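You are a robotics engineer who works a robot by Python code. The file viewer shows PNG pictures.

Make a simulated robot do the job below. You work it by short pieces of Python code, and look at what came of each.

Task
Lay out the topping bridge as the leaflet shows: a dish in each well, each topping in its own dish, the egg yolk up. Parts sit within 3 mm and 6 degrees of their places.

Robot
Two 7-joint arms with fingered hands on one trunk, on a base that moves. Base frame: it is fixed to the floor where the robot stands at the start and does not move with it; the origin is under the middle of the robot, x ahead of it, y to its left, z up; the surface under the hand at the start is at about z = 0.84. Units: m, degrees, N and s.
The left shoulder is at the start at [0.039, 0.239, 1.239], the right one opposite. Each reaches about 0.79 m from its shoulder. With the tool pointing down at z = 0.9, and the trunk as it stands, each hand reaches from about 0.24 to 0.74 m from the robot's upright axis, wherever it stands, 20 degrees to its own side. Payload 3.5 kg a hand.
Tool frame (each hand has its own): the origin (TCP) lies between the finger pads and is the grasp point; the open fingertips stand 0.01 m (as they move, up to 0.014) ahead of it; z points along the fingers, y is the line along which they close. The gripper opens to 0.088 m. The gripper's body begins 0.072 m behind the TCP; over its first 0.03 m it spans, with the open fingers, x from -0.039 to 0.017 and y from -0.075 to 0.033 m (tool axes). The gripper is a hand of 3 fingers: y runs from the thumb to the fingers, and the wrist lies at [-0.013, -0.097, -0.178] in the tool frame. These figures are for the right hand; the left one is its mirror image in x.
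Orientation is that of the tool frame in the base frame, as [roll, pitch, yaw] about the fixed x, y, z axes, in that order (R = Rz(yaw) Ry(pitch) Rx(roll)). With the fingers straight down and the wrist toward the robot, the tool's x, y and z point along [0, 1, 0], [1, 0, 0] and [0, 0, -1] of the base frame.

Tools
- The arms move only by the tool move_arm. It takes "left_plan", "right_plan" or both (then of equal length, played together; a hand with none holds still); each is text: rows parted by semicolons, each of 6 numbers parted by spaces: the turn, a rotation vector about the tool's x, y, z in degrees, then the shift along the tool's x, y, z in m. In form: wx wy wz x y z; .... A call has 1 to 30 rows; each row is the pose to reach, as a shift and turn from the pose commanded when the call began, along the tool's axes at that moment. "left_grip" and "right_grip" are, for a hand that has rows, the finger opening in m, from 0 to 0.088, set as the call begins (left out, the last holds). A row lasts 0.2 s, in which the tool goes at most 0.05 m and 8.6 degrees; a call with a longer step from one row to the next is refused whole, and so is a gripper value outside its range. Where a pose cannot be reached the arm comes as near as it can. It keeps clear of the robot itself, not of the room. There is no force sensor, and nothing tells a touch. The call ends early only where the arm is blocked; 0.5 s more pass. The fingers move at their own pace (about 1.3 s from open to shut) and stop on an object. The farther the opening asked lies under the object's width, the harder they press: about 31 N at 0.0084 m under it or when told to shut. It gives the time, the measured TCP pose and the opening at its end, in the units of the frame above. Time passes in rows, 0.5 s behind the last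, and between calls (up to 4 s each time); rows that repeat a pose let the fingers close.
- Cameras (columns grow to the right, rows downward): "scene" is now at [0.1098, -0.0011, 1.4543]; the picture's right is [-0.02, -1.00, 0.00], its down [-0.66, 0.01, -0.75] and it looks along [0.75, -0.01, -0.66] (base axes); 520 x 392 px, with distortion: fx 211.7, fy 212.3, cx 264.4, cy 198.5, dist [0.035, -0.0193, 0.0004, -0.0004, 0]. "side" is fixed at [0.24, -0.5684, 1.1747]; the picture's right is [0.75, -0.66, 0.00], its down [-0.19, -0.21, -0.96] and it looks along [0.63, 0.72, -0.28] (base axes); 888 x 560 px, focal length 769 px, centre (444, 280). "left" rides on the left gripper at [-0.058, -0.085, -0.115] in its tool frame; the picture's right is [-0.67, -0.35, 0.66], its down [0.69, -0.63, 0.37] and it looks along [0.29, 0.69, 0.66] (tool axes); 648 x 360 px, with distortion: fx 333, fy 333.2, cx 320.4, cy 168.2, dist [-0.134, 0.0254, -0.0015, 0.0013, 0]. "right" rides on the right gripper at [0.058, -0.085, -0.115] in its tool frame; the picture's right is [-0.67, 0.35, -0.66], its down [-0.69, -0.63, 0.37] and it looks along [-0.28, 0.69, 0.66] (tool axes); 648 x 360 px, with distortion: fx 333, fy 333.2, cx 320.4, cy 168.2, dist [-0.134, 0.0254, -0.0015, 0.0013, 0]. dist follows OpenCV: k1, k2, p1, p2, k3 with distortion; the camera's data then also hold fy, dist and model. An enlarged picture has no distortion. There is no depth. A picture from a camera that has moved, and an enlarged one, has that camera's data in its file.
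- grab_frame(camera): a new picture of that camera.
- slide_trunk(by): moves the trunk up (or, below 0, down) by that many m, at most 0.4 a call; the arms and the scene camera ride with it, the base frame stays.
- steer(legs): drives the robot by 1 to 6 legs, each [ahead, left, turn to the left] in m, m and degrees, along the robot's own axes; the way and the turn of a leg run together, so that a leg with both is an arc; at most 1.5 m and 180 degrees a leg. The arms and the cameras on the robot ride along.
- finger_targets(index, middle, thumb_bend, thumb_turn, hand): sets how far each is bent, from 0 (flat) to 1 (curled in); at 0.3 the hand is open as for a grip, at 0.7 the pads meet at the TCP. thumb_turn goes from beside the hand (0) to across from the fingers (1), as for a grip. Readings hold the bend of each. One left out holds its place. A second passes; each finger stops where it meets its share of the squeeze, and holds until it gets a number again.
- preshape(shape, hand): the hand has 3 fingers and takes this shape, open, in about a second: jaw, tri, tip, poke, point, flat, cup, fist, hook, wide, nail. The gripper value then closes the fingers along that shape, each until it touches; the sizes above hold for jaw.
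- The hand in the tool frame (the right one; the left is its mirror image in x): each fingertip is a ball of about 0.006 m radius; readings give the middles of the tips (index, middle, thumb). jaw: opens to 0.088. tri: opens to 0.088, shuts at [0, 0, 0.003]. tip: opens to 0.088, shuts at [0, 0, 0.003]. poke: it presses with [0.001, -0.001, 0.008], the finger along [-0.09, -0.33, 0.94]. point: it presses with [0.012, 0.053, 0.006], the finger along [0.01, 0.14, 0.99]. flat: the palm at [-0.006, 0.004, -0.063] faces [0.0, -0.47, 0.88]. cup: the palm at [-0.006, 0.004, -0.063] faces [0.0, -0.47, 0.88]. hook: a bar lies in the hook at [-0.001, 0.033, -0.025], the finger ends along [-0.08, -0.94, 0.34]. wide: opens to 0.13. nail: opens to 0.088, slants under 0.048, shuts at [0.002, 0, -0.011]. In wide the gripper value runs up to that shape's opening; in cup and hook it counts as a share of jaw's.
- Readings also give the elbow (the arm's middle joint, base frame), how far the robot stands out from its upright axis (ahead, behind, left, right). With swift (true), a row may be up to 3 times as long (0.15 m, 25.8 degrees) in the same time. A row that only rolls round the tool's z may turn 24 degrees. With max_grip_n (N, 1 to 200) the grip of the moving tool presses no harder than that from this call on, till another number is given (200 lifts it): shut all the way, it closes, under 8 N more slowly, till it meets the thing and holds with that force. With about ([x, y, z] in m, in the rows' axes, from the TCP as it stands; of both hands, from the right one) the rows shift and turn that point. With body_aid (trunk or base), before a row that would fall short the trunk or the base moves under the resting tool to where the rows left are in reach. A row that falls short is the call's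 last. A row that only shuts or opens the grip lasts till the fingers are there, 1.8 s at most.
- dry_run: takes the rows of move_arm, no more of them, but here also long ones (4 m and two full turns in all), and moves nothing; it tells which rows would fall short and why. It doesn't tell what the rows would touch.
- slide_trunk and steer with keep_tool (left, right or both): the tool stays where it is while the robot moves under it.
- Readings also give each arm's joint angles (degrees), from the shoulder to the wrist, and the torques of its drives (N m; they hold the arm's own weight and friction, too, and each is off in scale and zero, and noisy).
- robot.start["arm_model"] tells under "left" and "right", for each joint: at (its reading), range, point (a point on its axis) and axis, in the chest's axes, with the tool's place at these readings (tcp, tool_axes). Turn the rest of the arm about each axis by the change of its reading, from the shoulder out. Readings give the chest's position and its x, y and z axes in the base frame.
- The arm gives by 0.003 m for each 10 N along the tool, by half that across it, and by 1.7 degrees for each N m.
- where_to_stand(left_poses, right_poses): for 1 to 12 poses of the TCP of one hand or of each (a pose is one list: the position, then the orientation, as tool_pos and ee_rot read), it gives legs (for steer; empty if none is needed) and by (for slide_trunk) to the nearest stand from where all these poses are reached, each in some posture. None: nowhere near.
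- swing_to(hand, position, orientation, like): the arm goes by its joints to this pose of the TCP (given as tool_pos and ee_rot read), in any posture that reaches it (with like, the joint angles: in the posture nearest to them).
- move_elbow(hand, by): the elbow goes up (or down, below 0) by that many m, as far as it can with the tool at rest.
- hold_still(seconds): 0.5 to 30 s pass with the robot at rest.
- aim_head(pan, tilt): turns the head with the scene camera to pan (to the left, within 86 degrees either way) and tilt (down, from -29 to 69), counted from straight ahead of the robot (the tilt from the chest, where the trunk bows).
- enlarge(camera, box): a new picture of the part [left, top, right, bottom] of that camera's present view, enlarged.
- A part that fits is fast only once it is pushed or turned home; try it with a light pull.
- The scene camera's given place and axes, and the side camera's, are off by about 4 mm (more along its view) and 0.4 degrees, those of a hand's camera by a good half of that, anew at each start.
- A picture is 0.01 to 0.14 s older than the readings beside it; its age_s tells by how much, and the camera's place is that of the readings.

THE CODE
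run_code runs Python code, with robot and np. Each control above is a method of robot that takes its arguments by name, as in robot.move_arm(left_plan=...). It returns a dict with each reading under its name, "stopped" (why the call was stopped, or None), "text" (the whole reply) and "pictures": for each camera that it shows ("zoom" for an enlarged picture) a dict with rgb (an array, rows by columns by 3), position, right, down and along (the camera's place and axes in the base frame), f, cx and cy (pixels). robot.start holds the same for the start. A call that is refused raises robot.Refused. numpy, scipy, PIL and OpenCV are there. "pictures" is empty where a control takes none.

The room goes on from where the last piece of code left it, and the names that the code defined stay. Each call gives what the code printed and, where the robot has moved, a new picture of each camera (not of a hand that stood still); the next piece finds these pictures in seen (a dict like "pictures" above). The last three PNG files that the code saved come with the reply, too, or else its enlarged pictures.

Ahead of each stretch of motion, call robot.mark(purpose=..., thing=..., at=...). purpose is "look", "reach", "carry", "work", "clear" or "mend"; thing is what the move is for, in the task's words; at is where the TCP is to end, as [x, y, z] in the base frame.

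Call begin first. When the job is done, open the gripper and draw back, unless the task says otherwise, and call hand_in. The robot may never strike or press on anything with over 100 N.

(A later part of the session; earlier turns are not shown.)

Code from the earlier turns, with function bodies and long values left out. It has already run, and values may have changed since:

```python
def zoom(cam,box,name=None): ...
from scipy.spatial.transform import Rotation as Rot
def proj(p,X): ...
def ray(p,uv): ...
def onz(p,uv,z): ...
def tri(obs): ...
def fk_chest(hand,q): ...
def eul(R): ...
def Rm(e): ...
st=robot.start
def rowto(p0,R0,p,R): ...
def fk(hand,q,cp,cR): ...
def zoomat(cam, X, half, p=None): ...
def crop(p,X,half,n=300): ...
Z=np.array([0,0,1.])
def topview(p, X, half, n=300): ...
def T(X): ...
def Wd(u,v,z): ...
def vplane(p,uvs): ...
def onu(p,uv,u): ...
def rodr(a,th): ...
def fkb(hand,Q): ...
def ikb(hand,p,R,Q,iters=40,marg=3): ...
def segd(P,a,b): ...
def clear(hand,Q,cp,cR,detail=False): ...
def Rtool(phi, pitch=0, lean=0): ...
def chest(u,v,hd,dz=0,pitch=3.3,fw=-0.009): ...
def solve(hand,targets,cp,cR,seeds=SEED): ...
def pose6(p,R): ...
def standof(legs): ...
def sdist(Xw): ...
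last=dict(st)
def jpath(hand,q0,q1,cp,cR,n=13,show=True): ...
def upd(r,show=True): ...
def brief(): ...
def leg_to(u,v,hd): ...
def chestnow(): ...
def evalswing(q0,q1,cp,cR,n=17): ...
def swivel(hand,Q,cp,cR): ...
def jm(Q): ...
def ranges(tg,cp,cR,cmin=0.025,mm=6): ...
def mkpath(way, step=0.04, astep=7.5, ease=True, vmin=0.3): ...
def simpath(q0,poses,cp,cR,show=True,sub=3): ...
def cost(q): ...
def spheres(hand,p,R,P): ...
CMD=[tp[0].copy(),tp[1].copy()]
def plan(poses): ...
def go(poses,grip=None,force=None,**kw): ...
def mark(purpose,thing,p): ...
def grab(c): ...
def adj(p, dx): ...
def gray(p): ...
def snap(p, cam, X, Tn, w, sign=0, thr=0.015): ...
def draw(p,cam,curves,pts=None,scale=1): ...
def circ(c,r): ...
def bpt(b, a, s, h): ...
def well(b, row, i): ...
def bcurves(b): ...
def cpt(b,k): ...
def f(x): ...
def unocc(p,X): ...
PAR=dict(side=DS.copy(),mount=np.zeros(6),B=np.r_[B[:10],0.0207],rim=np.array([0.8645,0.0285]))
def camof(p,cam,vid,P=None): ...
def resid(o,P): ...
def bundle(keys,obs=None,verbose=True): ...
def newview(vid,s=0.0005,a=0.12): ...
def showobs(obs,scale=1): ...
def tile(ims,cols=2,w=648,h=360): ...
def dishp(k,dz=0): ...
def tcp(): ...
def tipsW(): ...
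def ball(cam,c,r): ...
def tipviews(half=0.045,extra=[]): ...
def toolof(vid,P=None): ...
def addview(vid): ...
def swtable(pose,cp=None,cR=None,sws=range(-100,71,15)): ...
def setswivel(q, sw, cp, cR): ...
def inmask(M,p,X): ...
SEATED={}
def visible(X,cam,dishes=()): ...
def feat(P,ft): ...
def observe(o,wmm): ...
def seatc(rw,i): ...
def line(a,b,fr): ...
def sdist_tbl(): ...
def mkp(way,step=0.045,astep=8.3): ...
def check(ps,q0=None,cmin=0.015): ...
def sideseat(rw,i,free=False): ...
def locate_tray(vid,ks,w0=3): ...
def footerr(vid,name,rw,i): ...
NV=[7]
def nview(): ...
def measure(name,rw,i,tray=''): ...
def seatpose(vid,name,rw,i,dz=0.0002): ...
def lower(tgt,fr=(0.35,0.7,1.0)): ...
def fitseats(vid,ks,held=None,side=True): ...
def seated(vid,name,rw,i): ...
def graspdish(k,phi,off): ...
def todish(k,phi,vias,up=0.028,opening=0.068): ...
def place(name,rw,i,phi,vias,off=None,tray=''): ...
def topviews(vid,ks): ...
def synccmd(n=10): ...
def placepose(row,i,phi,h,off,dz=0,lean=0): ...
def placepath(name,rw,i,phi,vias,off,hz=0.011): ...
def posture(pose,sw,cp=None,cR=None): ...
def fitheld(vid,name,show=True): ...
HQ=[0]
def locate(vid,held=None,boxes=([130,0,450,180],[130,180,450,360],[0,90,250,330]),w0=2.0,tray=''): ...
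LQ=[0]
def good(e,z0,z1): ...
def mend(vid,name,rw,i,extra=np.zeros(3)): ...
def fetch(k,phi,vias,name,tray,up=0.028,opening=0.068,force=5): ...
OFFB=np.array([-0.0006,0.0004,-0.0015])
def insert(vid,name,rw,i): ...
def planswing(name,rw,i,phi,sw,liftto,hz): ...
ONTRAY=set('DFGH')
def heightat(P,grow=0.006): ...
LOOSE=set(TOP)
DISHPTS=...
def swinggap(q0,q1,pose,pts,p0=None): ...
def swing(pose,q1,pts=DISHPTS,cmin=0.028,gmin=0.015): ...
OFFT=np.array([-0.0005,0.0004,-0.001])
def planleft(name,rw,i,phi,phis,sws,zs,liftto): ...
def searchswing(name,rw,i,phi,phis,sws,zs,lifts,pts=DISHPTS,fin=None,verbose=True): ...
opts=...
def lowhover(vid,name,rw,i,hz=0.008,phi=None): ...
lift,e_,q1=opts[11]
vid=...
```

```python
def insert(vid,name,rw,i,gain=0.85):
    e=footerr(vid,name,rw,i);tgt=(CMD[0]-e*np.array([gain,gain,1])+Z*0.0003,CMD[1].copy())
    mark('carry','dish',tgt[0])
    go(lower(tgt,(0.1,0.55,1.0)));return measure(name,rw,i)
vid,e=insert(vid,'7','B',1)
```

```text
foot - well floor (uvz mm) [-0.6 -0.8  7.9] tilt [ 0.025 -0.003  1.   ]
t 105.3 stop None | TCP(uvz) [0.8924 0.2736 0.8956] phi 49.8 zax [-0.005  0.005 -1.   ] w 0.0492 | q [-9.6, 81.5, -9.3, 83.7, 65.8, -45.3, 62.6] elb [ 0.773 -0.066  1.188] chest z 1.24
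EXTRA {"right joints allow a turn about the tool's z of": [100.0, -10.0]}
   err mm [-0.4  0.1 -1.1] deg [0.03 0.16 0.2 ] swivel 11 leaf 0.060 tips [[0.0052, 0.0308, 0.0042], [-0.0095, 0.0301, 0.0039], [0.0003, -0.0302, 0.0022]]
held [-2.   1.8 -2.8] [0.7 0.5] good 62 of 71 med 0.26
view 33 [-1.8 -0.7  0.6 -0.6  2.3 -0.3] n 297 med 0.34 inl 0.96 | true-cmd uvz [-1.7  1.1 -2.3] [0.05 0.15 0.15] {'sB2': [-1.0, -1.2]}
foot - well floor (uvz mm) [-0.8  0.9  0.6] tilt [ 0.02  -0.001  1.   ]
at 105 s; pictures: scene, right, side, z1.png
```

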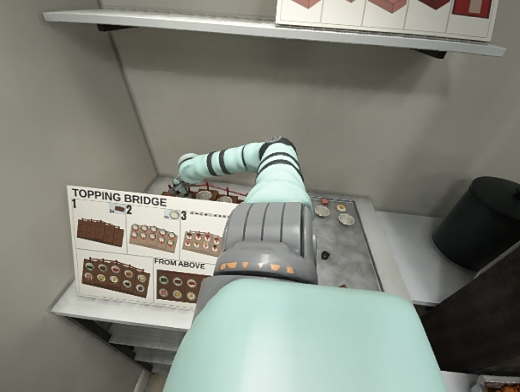

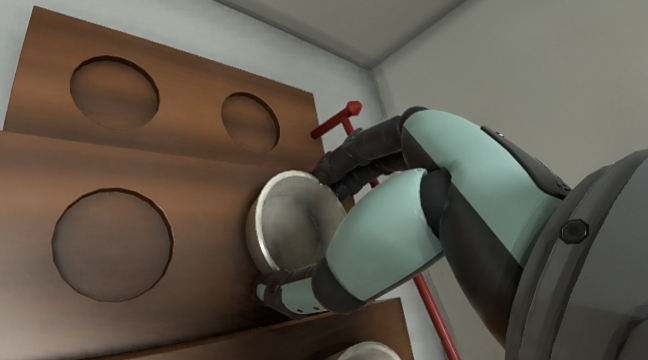

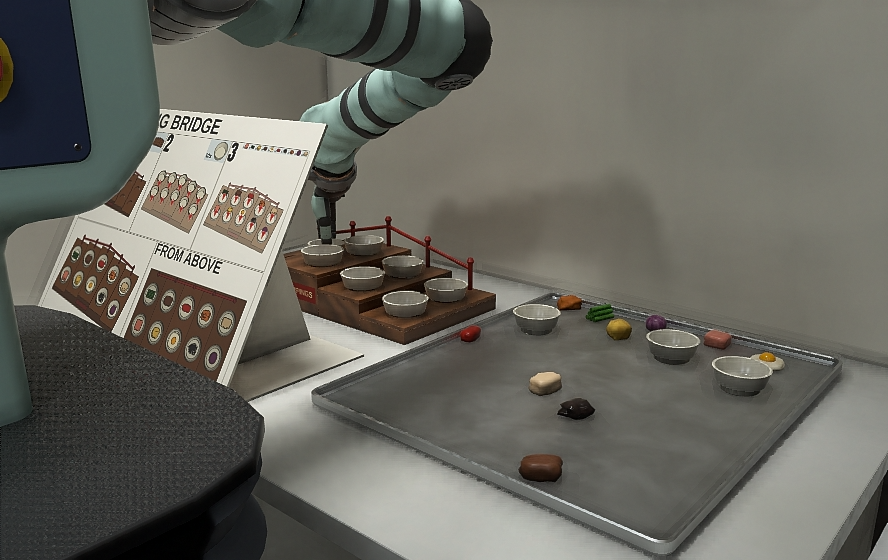

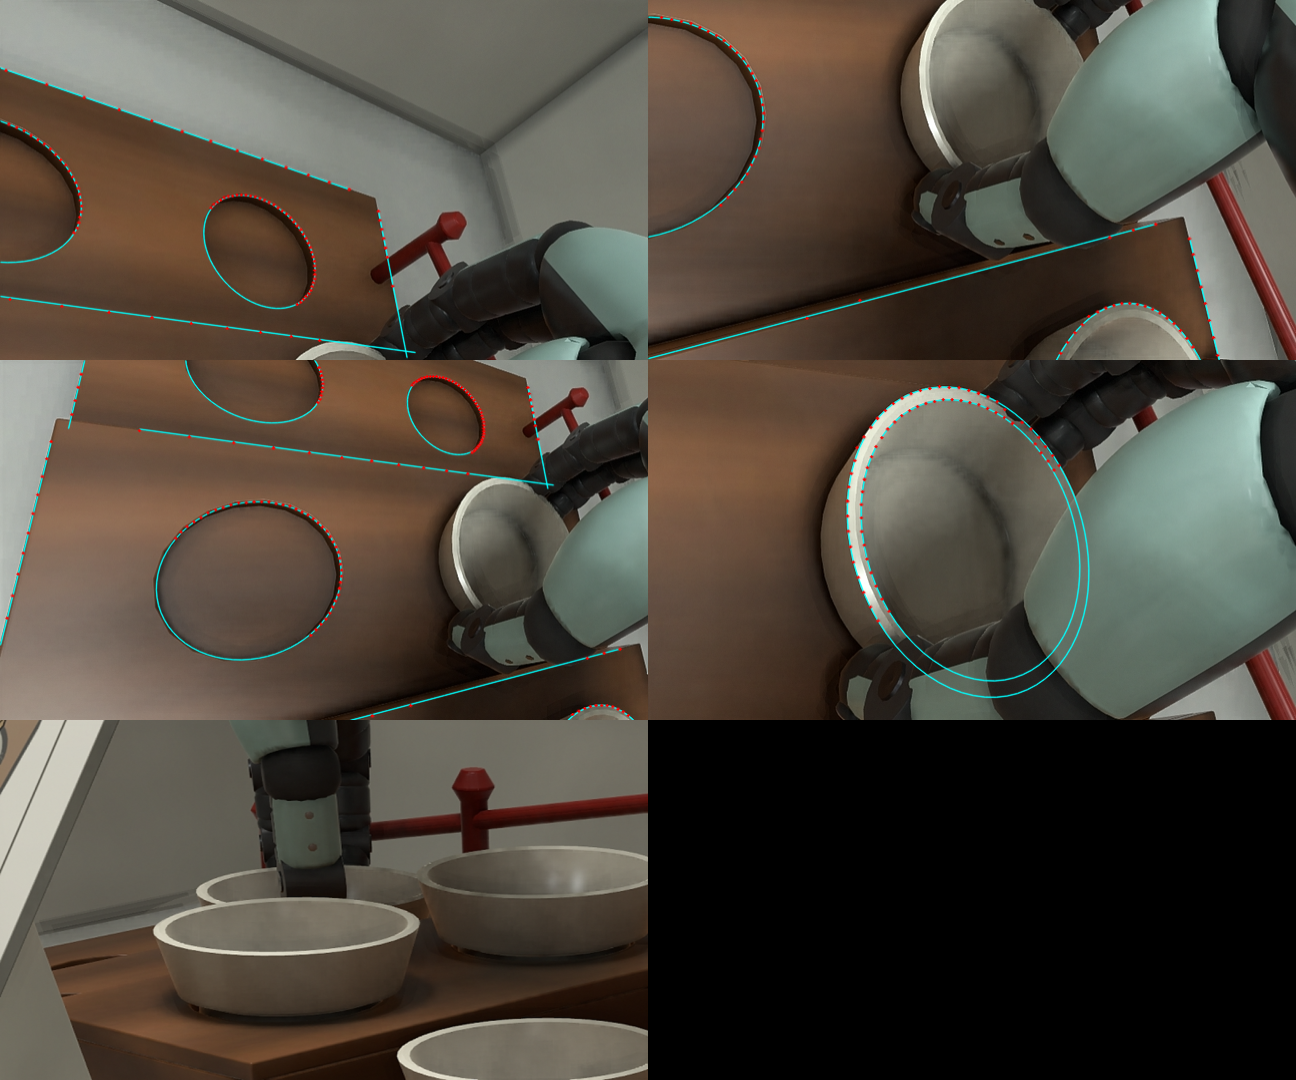

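```python
seated(vid,'7','B',1)
def todish(k,phi,vias,up=0.028):
    g=graspdish(k,phi,OFFT)
    way=[tuple(CMD),(CMD[0]+Z*up+CMD[1][:,1]*0.0012,CMD[1])]+vias+[(g[0]+Z*0.032,g[1]),g]
    return g,[tuple(CMD)]+mkp(way,step=0.042)
def pathgap(ps,pts,skip=(2,3)):
    P=np.array([p for p,R in ps]);R=np.array([R for p,R in ps]);X=P[:,None,:]+np.einsum('nij,kj->nki',R,pts)
    gp=(X[...,2]-heightat(X)).min(1);print('gaps',(gp*1000).round(0))
FINGPTS=np.array([[0.005,.044,.011],[-0.012,.044,.011],[0,-.044,.011]])
vias=[(Wd(0.885,0.235,0.955),Rtool(55)),(Wd(0.885,0.10,0.95),Rtool(58)),(Wd(0.905,-0.06,0.922),Rtool(55))]
g,ps=todish('D',55,vias,0.035);pathgap(ps,FINGPTS)
vid=fetch('D',55,vias,'8','GH',up=0.035,opening=0.066);ONTRAY.discard('D')
opts=searchswing('8','B',0,50,(50,),(30,40),(0.965,0.98),[[(Wd(0.90,-0.03,0.94),Rtool(58)),(Wd(0.885,v_,z_),Rtool(62))] for v_,z_ in((0.12,0.965),(0.17,0.97))])
```

```text
gaps [-10.  11.  36.  25.  25.  23.  39.  36.  49.  42.  44.  57.  30.  14.]
14 rows; pred q [-58.  35.  45.  92.  98. -46. -17.] sw -2 jm 2 {'leaf': 0.057, 'table': 0.023} every row is in reach
t 106.5 stop None | TCP(uvz) [0.8923 0.2737 0.8957] phi 49.8 zax [-0.005  0.005 -1.   ] w 0.0656 | q [-9.6, 81.5, -9.3, 83.7, 65.7, -45.3, 62.6] elb [ 0.773 -0.066  1.188] chest z 1.24
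EXTRA {"right joints allow a turn about the tool's z of": [100.0, -10.0]}
   err mm [-0.5  0.2 -1. ] deg [0.03 0.16 0.2 ] swivel 11 leaf 0.060 tips [[0.0053, 0.0374, 0.0039], [-0.0091, 0.0393, 0.0035], [-0.0001, -0.039, 0.002]]
t 110.0 stop None | TCP(uvz) [ 0.9107 -0.0941  0.8666] phi 55.2 zax [-0.002  0.003 -1.   ] w 0.0661 | q [-49.3, 27.5, 55.9, 91.6, 94.2, -61.5, -16.1] elb [ 0.608 -0.302  1.086] chest z 1.237
EXTRA {"right joints allow a turn about the tool's z of": [200.0, -220.0]}
   err mm [ 0.4  0.  -0.9] deg [-0.1  0.2 -0.2] swivel -19 leaf 0.173 tips [[0.0053, 0.0374, 0.0039], [-0.0091, 0.0393, 0.0035], [0.0003, -0.0401, 0.0021]]
t 111.3 stop None | TCP(uvz) [ 0.9107 -0.0941  0.8666] phi 55.2 zax [-0.     0.002 -1.   ] w 0.0514 | q [-49.3, 27.5, 55.9, 91.6, 94.2, -61.4, -16.1] elb [ 0.608 -0.302  1.086] chest z 1.2369
EXTRA {"right joints allow a turn about the tool's z of": [200.0, -220.0]}
   err mm [ 0.4  0.  -0.9] deg [-0.1  0.1 -0.2] swivel -19 leaf 0.173 tips [[0.0058, 0.0315, 0.0025], [-0.009, 0.0315, 0.0026], [-0.0002, -0.0323, 0.0018]]
[0.46, 0.47, 0.47, 1.0]
held [-2.   1.3 -2.2] [-0.1 -0. ] good 67 of 70 med 0.23
no tray view
topping view green
topping view red
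0 [0.89 0.12 0.96] cl0 0.083 50 30 0.965 [ 47.  95. -73.  77.  84. -39.  63.] gap -0.031 [0.796 0.244 0.912] cl 0.013 dev 0.166 | down 0.052
1 [0.89 0.12 0.96] cl0 0.083 50 30 0.98 [ 50.  97. -76.  78.  86. -40.  62.] gap -0.027 [0.799 0.238 0.918] cl 0.004 dev 0.176 | down 0.055
2 [0.89 0.12 0.96] cl0 0.083 50 40 0.965 [  70.   95. -104.   77.   85.  -31.   64.] gap -0.030 [0.798 0.228 0.914] cl -0.038 dev 0.223 | down 0.073
3 [0.89 0.12 0.96] cl0 0.083 50 40 0.98 [  77.   97. -110.   78.   88.  -32.   63.] gap -0.030 [0.791 0.234 0.914] cl -0.033 dev 0.239 | down 0.075
4 [0.89 0.17 0.97] cl0 0.082 50 30 0.965 [ 47.  95. -73.  77.  84. -39.  63.] gap -0.007 [0.821 0.253 0.933] cl 0.017 dev 0.140 | down 0.052
5 [0.89 0.17 0.97] cl0 0.082 50 30 0.98 [ 50.  97. -76.  78.  86. -40.  62.] gap -0.002 [0.826 0.247 0.939] cl 0.009 dev 0.149 | down 0.055
6 [0.89 0.17 0.97] cl0 0.082 50 40 0.965 [  70.   95. -104.   77.   85.  -31.   64.] gap -0.008 [0.819 0.247 0.933] cl -0.010 dev 0.191 | down 0.073
7 [0.89 0.17 0.97] cl0 0.082 50 40 0.98 [  77.   97. -110.   78.   88.  -32.   63.] gap -0.008 [0.813 0.252 0.933] cl -0.021 dev 0.206 | down 0.075
at 111 s; pictures: scene, right, side, z1.png
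```

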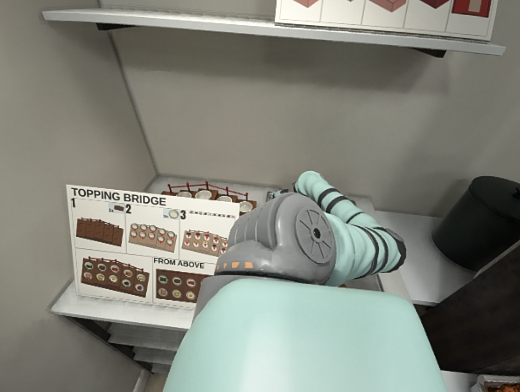

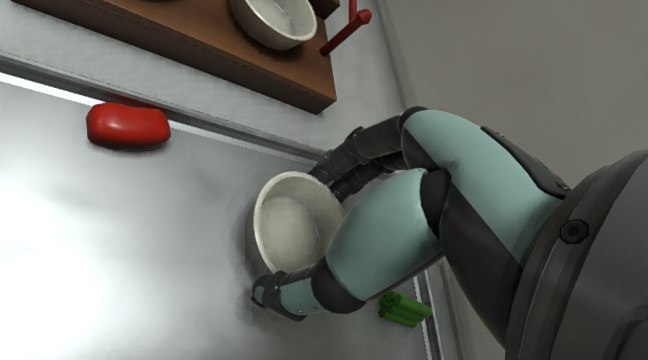

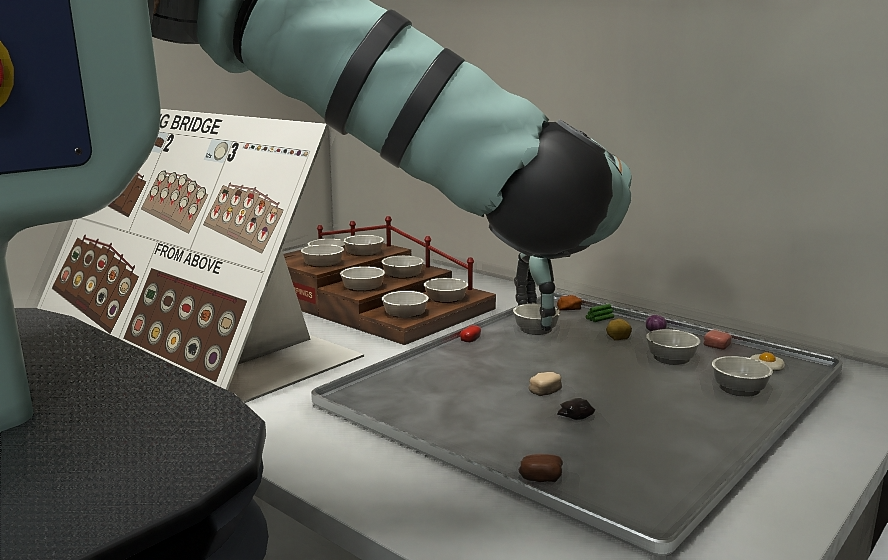

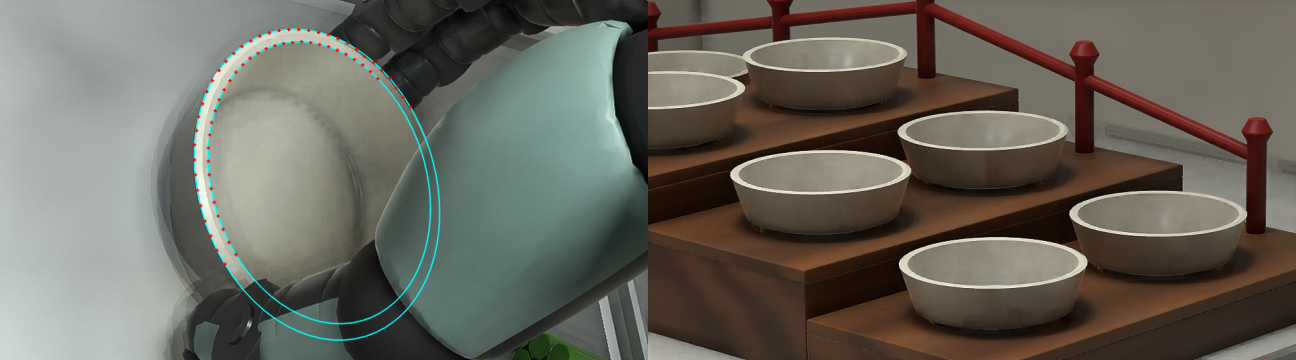

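```python
def twostage(name,rw,i,phi,mid,sws,first,fin=None,pts=DISHPTS,via2=None):
    cp,cR=chestnow()
    if fin is None: fin=placepose(rw,i,phi,PAR['h'+name],OFFB,0.0)
    p1=mkp([tuple(CMD),(CMD[0]+Z*0.03,CMD[1])]+first+[mid]);q=simpath(last['right_joint angles'],p1,cp,cR,show=False)
    print('stage1',q[-1].round(0),'sw %.0f'%swivel('right',q[-1:],cp,cR)[0],'leaf %.3f'%clear('right',q,cp,cR,True)['leaf'].min());pathgap(p1,pts)
    ez=cp[2]+(cR@fkb('right',q[-1:])[2][0,3])[2]
    p2=mkp([mid]+(via2 or [])+[(fin[0]+Wd(0,-0.012,0.055),fin[1]),(fin[0]+Z*0.022,fin[1]),fin]);pathgap(p2,pts)
    for sw in sws:
        q1,z1=setswivel(q[-1],sw,cp,cR);qq=simpath(q1,p2,cp,cR,show=False);D=clear('right',qq,cp,cR,True)
        print(sw,q1.round(0),'elbow z %.3f (+%.3f)'%(z1,z1-ez),'->',qq[-1].round(0),'sw %.0f'%swivel('right',qq[-1:],cp,cR)[0],'leaf %.3f left %.3f'%(D['leaf'].min(),D['left'].min()),'min|q6| %.0f'%abs(qq[:,5]).min())
    return p1
p1=twostage('8','B',0,50,(Wd(0.885,0.22,0.96),Rtool(55)),(10,20,30,40),[(Wd(0.90,-0.03,0.935),Rtool(58)),(Wd(0.89,0.11,0.957),Rtool(58))])
```

```text
stage1 [-22.  62.  31.  97.  73. -73.  44.] sw -21 leaf 0.071
gaps [25. 54. 62. 39. 46. 33. 35. 19. 19. 20.]
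gaps [19. 34. 25. 35. 13. -4.]
10 [-38.  82.  22.  96.  75. -49.  53.] elbow z 1.220 (+0.104) -> [ 14.  68. -15.  65.  64. -54.  51.] sw -9 leaf -0.014 left 0.075 min|q6| 49
20 [-44.  89.  21.  96.  75. -41.  56.] elbow z 1.253 (+0.136) -> [ 15.  70. -20.  66.  66. -51.  53.] sw -4 leaf -0.007 left 0.075 min|q6| 40
30 [-52.  96.  22.  95.  74. -33.  60.] elbow z 1.284 (+0.167) -> [ 16.  72. -23.  66.  67. -50.  54.] sw -1 leaf -0.002 left 0.075 min|q6| 28
40 [-62. 101.  26.  94.  73. -27.  63.] elbow z 1.304 (+0.187) -> [-64. 145.   5.  69.  99.  10.  73.] sw 79 leaf 0.063 left -0.005 min|q6| 6
at 111 s; pictures: none, as the robot has not moved
```

```python
for v_,z_ in((0.27,0.965),(0.29,0.975),(0.31,0.985)):
    print('---',v_,z_)
    p1=twostage('8','B',0,50,(Wd(0.89,v_,z_),Rtool(55)),(25,35,45),[(Wd(0.90,-0.03,0.935),Rtool(58)),(Wd(0.89,0.11,0.96),Rtool(58))])
```

```text
--- 0.27 0.965
stage1 [-11.  66.  22.  89.  72. -74.  45.] sw -21 leaf 0.040
gaps [26. 54. 63. 41. 49. 36. 32. 23. 24. 24. 43.]
gaps [40. 27. 33. 12. -4.]
25 [-21.  97.  -3.  88.  80. -39.  56.] elbow z 1.264 (+0.143) -> [ 16.  71. -21.  66.  66. -51.  54.] sw -3 leaf -0.005 left 0.075 min|q6| 45
35 [-15. 103. -17.  89.  81. -31.  58.] elbow z 1.291 (+0.170) -> [ 17.  73. -26.  66.  67. -49.  55.] sw 2 leaf 0.001 left 0.075 min|q6| 40
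45 [  90.  108. -131.   90.   75.  -21.   63.] elbow z 1.323 (+0.202) -> [  74.   81. -129.   66.   75.  -12.   80.] sw 61 leaf 0.078 left 0.075 min|q6| 12
--- 0.29 0.975
stage1 [ -6.  68.  19.  86.  73. -75.  46.] sw -21 leaf 0.029
gaps [27. 56. 54. 42. 42. 37. 24. 28. 32. 52. 53.]
gaps [40. 33. 16. -4.]
25 [ -9.  98. -14.  86.  83. -40.  55.] elbow z 1.267 (+0.139) -> [ 17.  73. -25.  66.  67. -49.  55.] sw 0 leaf -0.001 left 0.075 min|q6| 48
35 [  9. 104. -39.  87.  85. -32.  57.] elbow z 1.294 (+0.166) -> [ 23.  78. -41.  66.  71. -42.  59.] sw 13 leaf 0.019 left 0.075 min|q6| 39
45 [  97.  105. -137.   88.   81.  -22.   59.] elbow z 1.327 (+0.199) -> [  76.   80. -133.   66.   74.  -10.   82.] sw 64 leaf 0.077 left 0.075 min|q6| 10
--- 0.31 0.985
stage1 [ -1.  69.  15.  83.  74. -76.  47.] sw -22 leaf 0.019
gaps [26. 54. 63. 40. 47. 35. 34. 29. 34. 57. 61. 63.]
gaps [43. 30. 15. -4.]
25 [  6.  99. -28.  84.  86. -41.  54.] elbow z 1.271 (+0.137) -> [ 20.  76. -33.  66.  69. -45.  57.] sw 8 leaf 0.010 left 0.075 min|q6| 45
35 [ 38. 104. -67.  85.  88. -33.  55.] elbow z 1.299 (+0.165) -> [ 38.  84. -69.  67.  74. -32.  64.] sw 30 leaf 0.047 left 0.075 min|q6| 32
45 [  99.  102. -137.   85.   87.  -23.   56.] elbow z 1.329 (+0.195) -> [  77.   80. -134.   66.   73.  -10.   83.] sw 65 leaf 0.077 left 0.075 min|q6| 10
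at 111 s; pictures: none, as the robot has not moved
```

```python
def pathgap(ps,pts,show=True):
    P=np.array([p for p,R in ps]);R=np.array([R for p,R in ps]);X=P[:,None,:]+np.einsum('nij,kj->nki',R,pts)
    gp=(X[...,2]-heightat(X)).min(1)
    if show and VERB[0]:print('gaps',(gp*1000).round(0))
    return gp
VERB=[False]
for v_,z_,ph in((0.33,1.0,70),(0.345,1.01,75),(0.32,0.985,75),(0.345,1.03,60)):
    print('---',v_,z_,ph)
    p1=twostage('8','B',0,50,(Wd(0.893,v_,z_),Rtool(ph)),(25,32,40),[(Wd(0.90,-0.03,0.935),Rtool(60)),(Wd(0.89,0.11,0.965),Rtool(65))])
```

```text
--- 0.33 1.0 70
stage1 [  5.  72.  12.  75.  87. -72.  23.] sw -22 leaf 0.017
25 [ 20.  99. -41.  76. 110. -38.  17.] elbow z 1.272 (+0.123) -> [ 27.  80. -49.  66.  72. -39.  61.] sw 19 leaf 0.028 left 0.075 min|q6| 37
32 [ 40. 102. -66.  77. 116. -32.  14.] elbow z 1.291 (+0.142) -> [ 40.  84. -73.  67.  75. -31.  65.] sw 32 leaf 0.050 left 0.075 min|q6| 31
40 [  76.  102. -108.   77.  123.  -26.    7.] elbow z 1.312 (+0.163) -> [  69.   83. -120.   67.   76.  -15.   76.] sw 56 leaf 0.080 left 0.075 min|q6| 15
--- 0.345 1.01 75
stage1 [ 10.  72.  10.  70.  91. -73.  16.] sw -24 leaf 0.012
25 [ 32.  98. -51.  71. 120. -40.   5.] elbow z 1.273 (+0.120) -> [ 34.  83. -62.  67.  74. -34.  63.] sw 26 leaf 0.041 left 0.075 min|q6| 34
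32 [ 51. 100. -76.  72. 127. -35.   1.] elbow z 1.291 (+0.138) -> [ 49.  85. -88.  67.  76. -26.  68.] sw 40 leaf 0.061 left 0.075 min|q6| 26
40 [  80.   99. -112.   72.  137.  -29.   -8.] elbow z 1.312 (+0.159) -> [  76.   80. -133.   66.   74.  -10.   82.] sw 64 leaf 0.077 left 0.075 min|q6| 10
--- 0.32 0.985 75
stage1 [  3.  70.  14.  74.  89. -71.  15.] sw -23 leaf 0.014
25 [ 13.  97. -34.  75. 116. -36.   5.] elbow z 1.262 (+0.123) -> [ 25.  79. -45.  66.  72. -40.  60.] sw 16 leaf 0.024 left 0.075 min|q6| 35
32 [ 27. 100. -54.  75. 123. -31.   1.] elbow z 1.280 (+0.141) -> [ 35.  83. -63.  67.  74. -34.  63.] sw 27 leaf 0.042 left 0.075 min|q6| 30
40 [ 60. 102. -94.  76. 133. -25.  -8.] elbow z 1.301 (+0.162) -> [  62.   84. -107.   67.   76.  -20.   72.] sw 49 leaf 0.074 left 0.075 min|q6| 20
--- 0.345 1.03 60
stage1 [  9.  76.   7.  76.  83. -76.  40.] sw -19 leaf 0.024
25 [ 37. 101. -55.  78. 101. -43.  39.] elbow z 1.290 (+0.121) -> [ 33.  83. -61.  67.  74. -35.  63.] sw 26 leaf 0.040 left 0.075 min|q6| 35
32 [ 68. 102. -92.  78. 104. -37.  37.] elbow z 1.311 (+0.142) -> [ 56.  85. -98.  67.  76. -23.  70.] sw 45 leaf 0.069 left 0.075 min|q6| 23
40 [ 101.  100. -133.   77.  109.  -30.   33.] elbow z 1.334 (+0.165) -> [  78.   79. -136.   66.   73.   -9.   84.] sw 66 leaf 0.076 left 0.075 min|q6| 9
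at 111 s; pictures: none, as the robot has not moved
```

```python
mid=(Wd(0.893,0.315,1.005),Rtool(56))
p1=twostage('8','B',0,50,mid,(28,33,38),[(Wd(0.90,-0.03,0.935),Rtool(57)),(Wd(0.89,0.11,0.965),Rtool(58))])
fin=placepose('B',0,50,PAR['h8'],OFFB)
assert check(p1,cmin=0.024)
mark('carry','dish',fin[0]);go(p1)
def raiseto(sw):
    cp,cR=chestnow();q=np.array(last['right_joint angles']);ez=cp[2]+(cR@fkb('right',q[None])[2][0,3])[2]
    q1,z1=setswivel(q,sw,cp,cR);print('want',q1.round(0),round(z1-ez,3))
    r=upd(robot.move_elbow(hand='right',by=float(z1-ez)));print({k:v for k,v in r.items() if k not in st},'swivel %.0f'%swivel('right',np.array(last['right_joint angles'])[None],*chestnow())[0])
raiseto(34)
synccmd(8)
ps=mkp([tuple(CMD),(fin[0]+Wd(0,-0.008,0.055),fin[1]),(fin[0]+Z*0.022,fin[1]),fin]);qq=simpath(last['right_joint angles'],ps,*chestnow())
vid,e=measure('8','B',0)
```

```text
stage1 [  0.  73.  14.  82.  78. -76.  46.] sw -20 leaf 0.026
28 [ 15. 102. -37.  83.  92. -40.  50.] elbow z 1.288 (+0.138) -> [ 23.  78. -41.  66.  71. -42.  59.] sw 13 leaf 0.020 left 0.075 min|q6| 42
33 [ 36. 105. -62.  84.  93. -36.  49.] elbow z 1.303 (+0.152) -> [ 35.  83. -64.  67.  74. -33.  64.] sw 28 leaf 0.043 left 0.075 min|q6| 33
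38 [  82.  105. -113.   84.   93.  -30.   49.] elbow z 1.321 (+0.171) -> [  67.   83. -116.   67.   76.  -16.   75.] sw 54 leaf 0.080 left 0.075 min|q6| 16
12 rows; pred q [  0.  73.  14.  82.  78. -76.  46.] sw -20 jm 12 {'leaf': 0.026, 'table': 0.046} every row is in reach
t 114.9 stop None | TCP(uvz) [0.8922 0.315  1.005 ] phi 56.2 zax [-0. -0. -1.] w 0.0498 | q [-0.2, 69.5, 18.8, 83.9, 76.4, -79.7, 45.4] elb [ 0.76  -0.046  1.138] chest z 1.236
EXTRA {"right joints allow a turn about the tool's z of": [120.0, -80.0]}
   err mm [-0.8 -0.   0. ] deg [ 0.  -0.  -0.2] swivel -25 leaf 0.017 tips [[0.0047, 0.0309, 0.0029], [-0.0092, 0.0312, 0.0031], [0.0009, -0.0311, 0.0029]]
want [ 35. 106. -62.  86.  93. -35.  50.] 0.172
t 116.7 stop None | TCP(uvz) [0.8924 0.3148 1.0055] phi 56.1 zax [ 0.001  0.001 -1.   ] w 0.0499 | q [24.8, 105.5, -50.6, 85.4, 93.2, -35.9, 49.8] elb [ 0.766 -0.024  1.306] chest z 1.238
{} swivel 32
sync: dpos [-0.2  0.3  0. ] drot [-0.01  0.01  0.01] rms 0.00032
[0.892 0.324 0.987] [ 26. 100. -50.  83.  88. -39.  55.] err 0.000 sw 29 shelf 0.070
[0.892 0.336 0.957] [ 28.  94. -51.  79.  81. -41.  61.] err 0.000 sw 25 leaf 0.083
[0.892 0.347 0.921] [ 29.  88. -52.  74.  76. -41.  64.] err 0.000 sw 23 leaf 0.058
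[0.892 0.351 0.894] [ 29.  84. -52.  69.  73. -39.  63.] err 0.000 sw 22 leaf 0.042
[0.892 0.351 0.879] [ 28.  81. -53.  67.  72. -38.  63.] err 0.000 sw 21 table 0.033
held [-1.8  1.7 -2.2] [-0.3  1.3] good 60 of 68 med 0.32
view 35 [ 0.1  0.1  0.7  1.   0.9 -0.6] n 325 med 0.32 inl 0.96 | true-cmd uvz [-1.4 -0.9 -0.3] [-0.04  0.01 -0.18] {'sB1': [-0.9, 0.8]}
foot - well floor (uvz mm) [ -0.2 -36.4 128.3] tilt [ 0.015 -0.017  1.   ]
at 117 s; pictures: scene, right, side, z1.png
```

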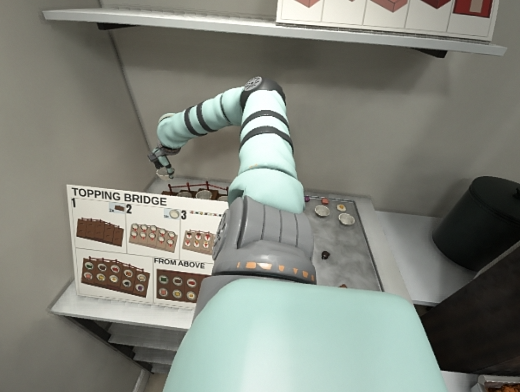

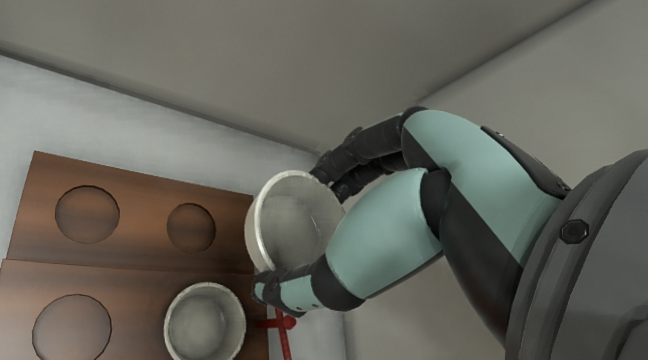

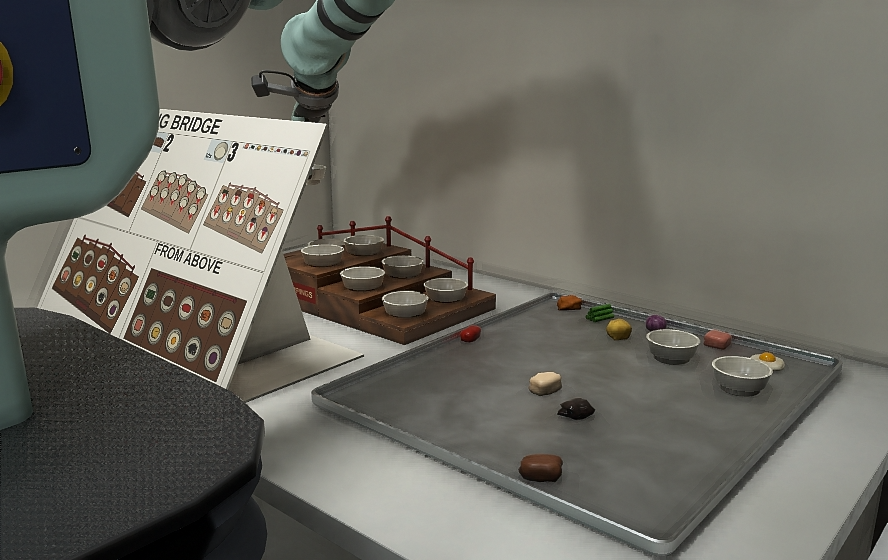

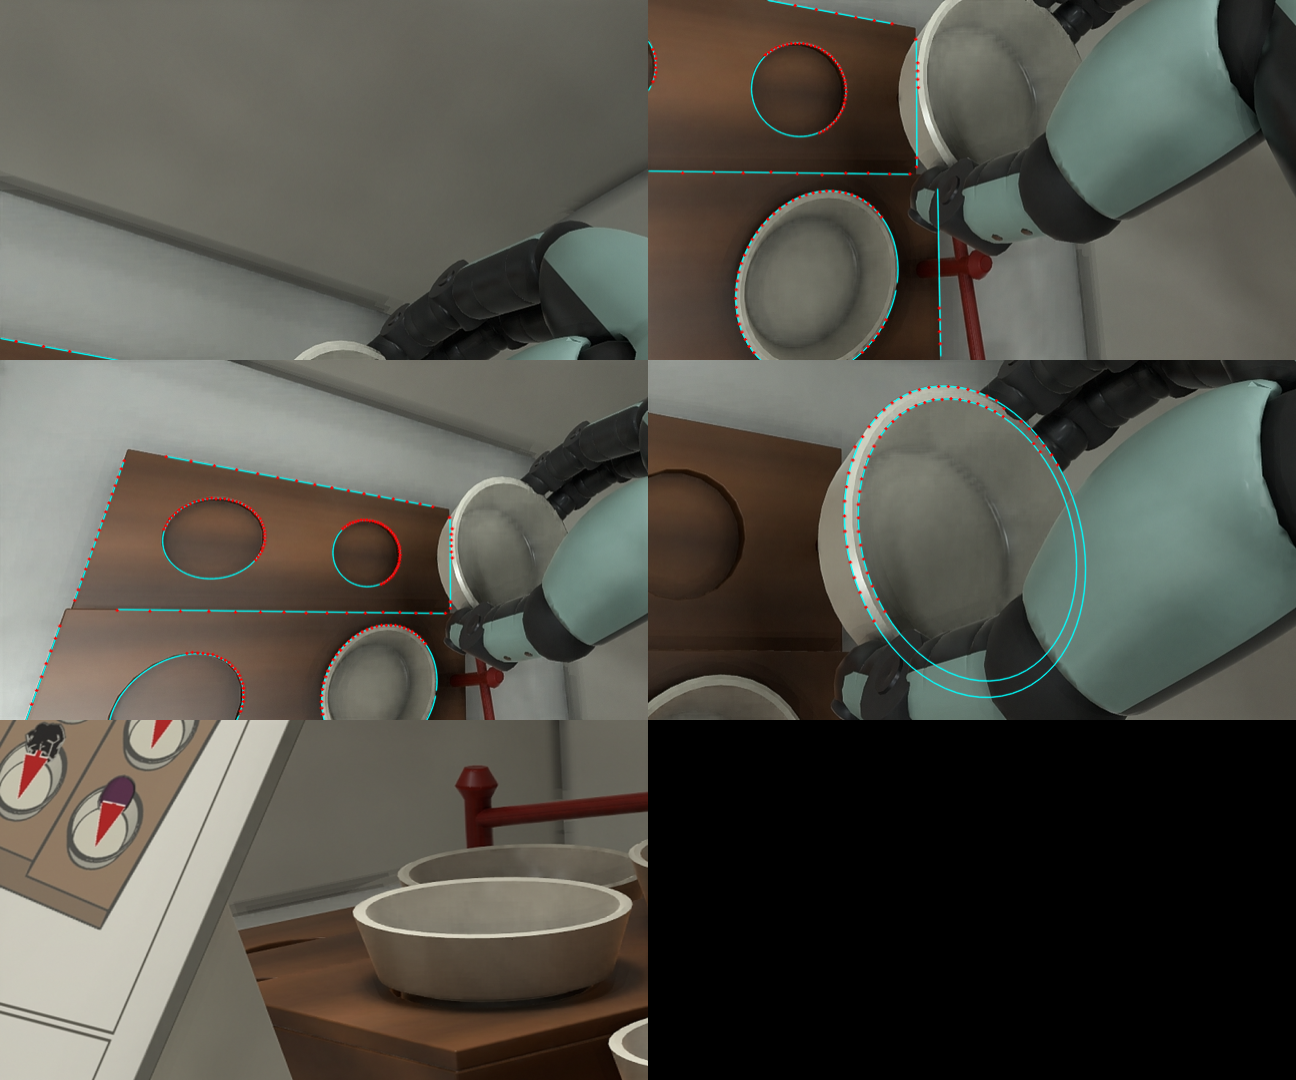

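```python
def lowhover(vid,name,rw,i,hz=0.008,phi=None,level=True):
    tgt=seatpose(vid,name,rw,i,hz)
    if phi is not None:
        y=T(tgt[1][:,1]);Rz=Rot.from_euler('z',phi-np.degrees(np.arctan2(y[1],y[0])),degrees=True).as_matrix()
        w=well(PAR['B'],rw,i);off=toolof(vid)[0]-CMD[0];tgt=(w+Rz@(tgt[0]+off-w)-off,Rz@tgt[1])
    mark('carry','dish',tgt[0]-Z*hz)
    mid=(tgt[0]+Z*min(0.03,0.4*(CMD[0][2]-tgt[0][2])),tgt[1]);ps=mkpath([tuple(CMD),mid,tgt],step=0.032)
    assert check(ps)
    go(ps);return measure(name,rw,i)
vid,e=lowhover(vid,'8','B',0,hz=0.009,phi=50)
if good(e,0.005,0.013): vid,e=insert(vid,'8','B',0)
```

```text
6 rows; pred q [ 29.  82. -53.  68.  72. -40.  63.] sw 21 jm 46 {'leaf': 0.037, 'table': 0.04} every row is in reach
t 118.8 stop None | TCP(uvz) [0.8927 0.3525 0.8856] phi 50.3 zax [ 0.011 -0.02  -1.   ] w 0.0486 | q [28.4, 82.5, -51.8, 68.3, 72.8, -40.0, 62.0] elb [0.759 0.03  1.198] chest z 1.238
EXTRA {"right joints allow a turn about the tool's z of": [80.0, -10.0]}
   err mm [ 0.1  0.2 -0. ] deg [ 0.16  0.07 -0.29] swivel 21 leaf 0.038 tips [[0.0047, 0.0309, 0.0029], [-0.0092, 0.0312, 0.0031], [0.0001, -0.0309, 0.0026]]
held [-2.2  1.9 -2.8] [0.5 0.9] good 63 of 69 med 0.3
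code54:5: RuntimeWarning: invalid value encountered in cast
  q=dict(p);q.update(RAWR);uv=proj(q,X);i=np.clip(uv.round().astype(int),0,[699,399]);return M[i[:,1],i[:,0]]>0
view 36 [-0.9 -0.4  0.1  0.5  0.9 -1.7] n 149 med 0.41 inl 0.97 | true-cmd uvz [-1.3  0.6 -1.8] [ 0.18 -0.11 -0.29] {'sB1': [-1.0, 0.8]}
foot - well floor (uvz mm) [0.4 0.9 8.2] tilt [0.004 0.019 1.   ]
foot - well floor (uvz mm) [0.4 0.9 8.2] tilt [0.004 0.019 1.   ]
t 119.7 stop None | TCP(uvz) [0.8931 0.3512 0.8773] phi 50.3 zax [ 0.011 -0.02  -1.   ] w 0.0483 | q [28.1, 81.6, -51.9, 67.5, 72.1, -39.2, 61.9] elb [0.761 0.025 1.192] chest z 1.238
EXTRA {"right joints allow a turn about the tool's z of": [80.0, -10.0]}
   err mm [ 0.8 -0.3 -0.5] deg [ 0.16  0.07 -0.29] swivel 21 leaf 0.034 tips [[0.0047, 0.0309, 0.0029], [-0.0092, 0.0312, 0.0031], [0.0001, -0.0309, 0.0026]]
held [-2.2  1.8 -3. ] [0.5 0.8] good 59 of 67 med 0.26
view 37 [-1.4 -0.2 -0.2  0.9  0.1 -1.4] n 151 med 0.39 inl 0.97 | true-cmd uvz [-0.8  0.4 -1.1] [ 0.15 -0.15 -0.28] {'sB1': [-1.0, 0.8]}
foot - well floor (uvz mm) [ 0.5 -0.2  1.2] tilt [0.004 0.02  1.   ]
at 120 s; pictures: scene, right, side, z1.png
```

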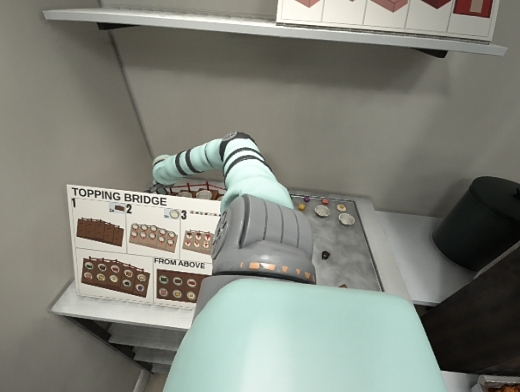

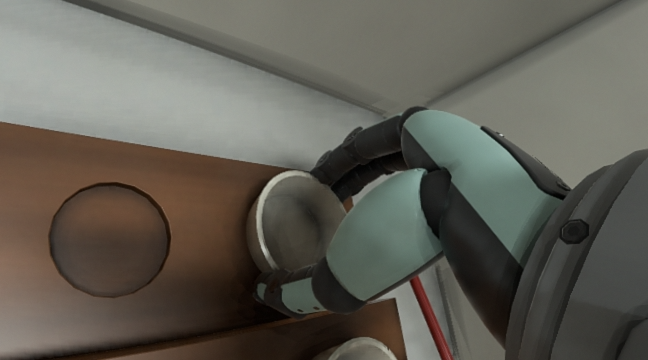

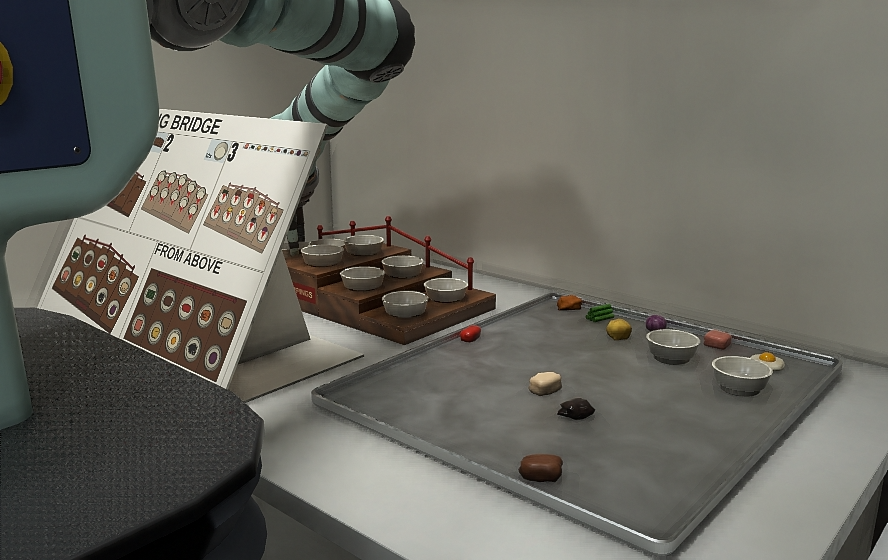

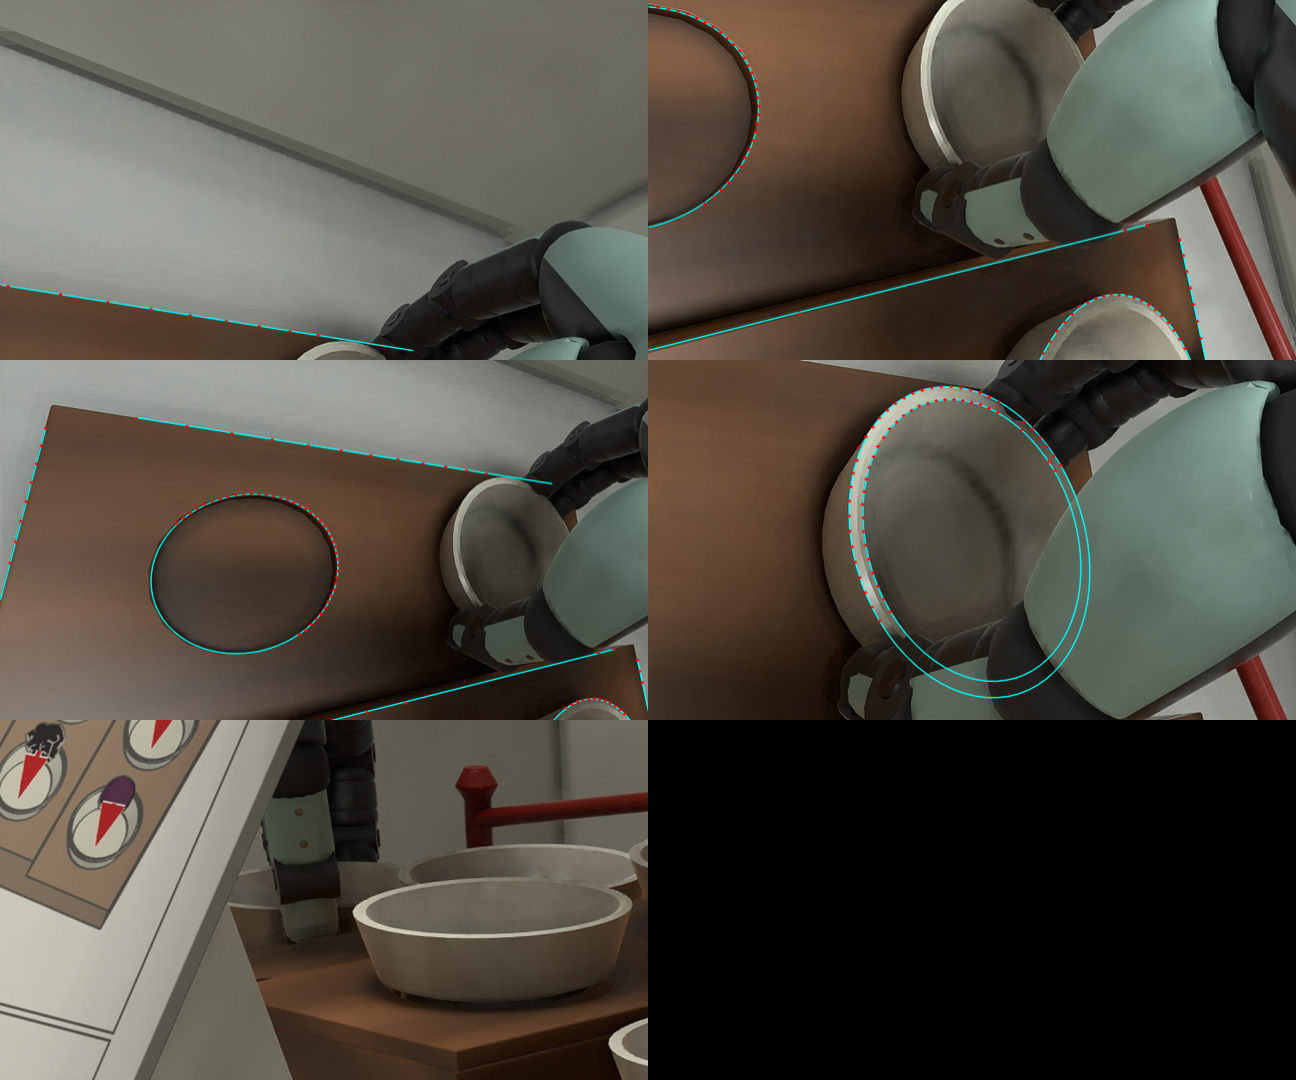

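```python
import inspect
print(SEATED,ONTRAY,LOOSE,OFFT,OFFB,NV)
tile([grab('side')['rgb'],grab('scene')['rgb'],grab('right')['rgb'],zoom('side',[150,170,450,360])['rgb']]).save('z1.png')
```

```text
{('F', 4): True, ('B', 4): True, ('B', 3): True, ('F', 3): True, ('B', 2): True, ('F', 2): True, ('B', 1): True} {'G', 'H'} {'purple', 'red', 'black', 'brown', 'orange', 'pink', 'beige', 'egg', 'green', 'yellow'} [-0.0005  0.0004 -0.001 ] [-0.0006  0.0004 -0.0015] [37]
at 120 s; pictures: z1.png
```

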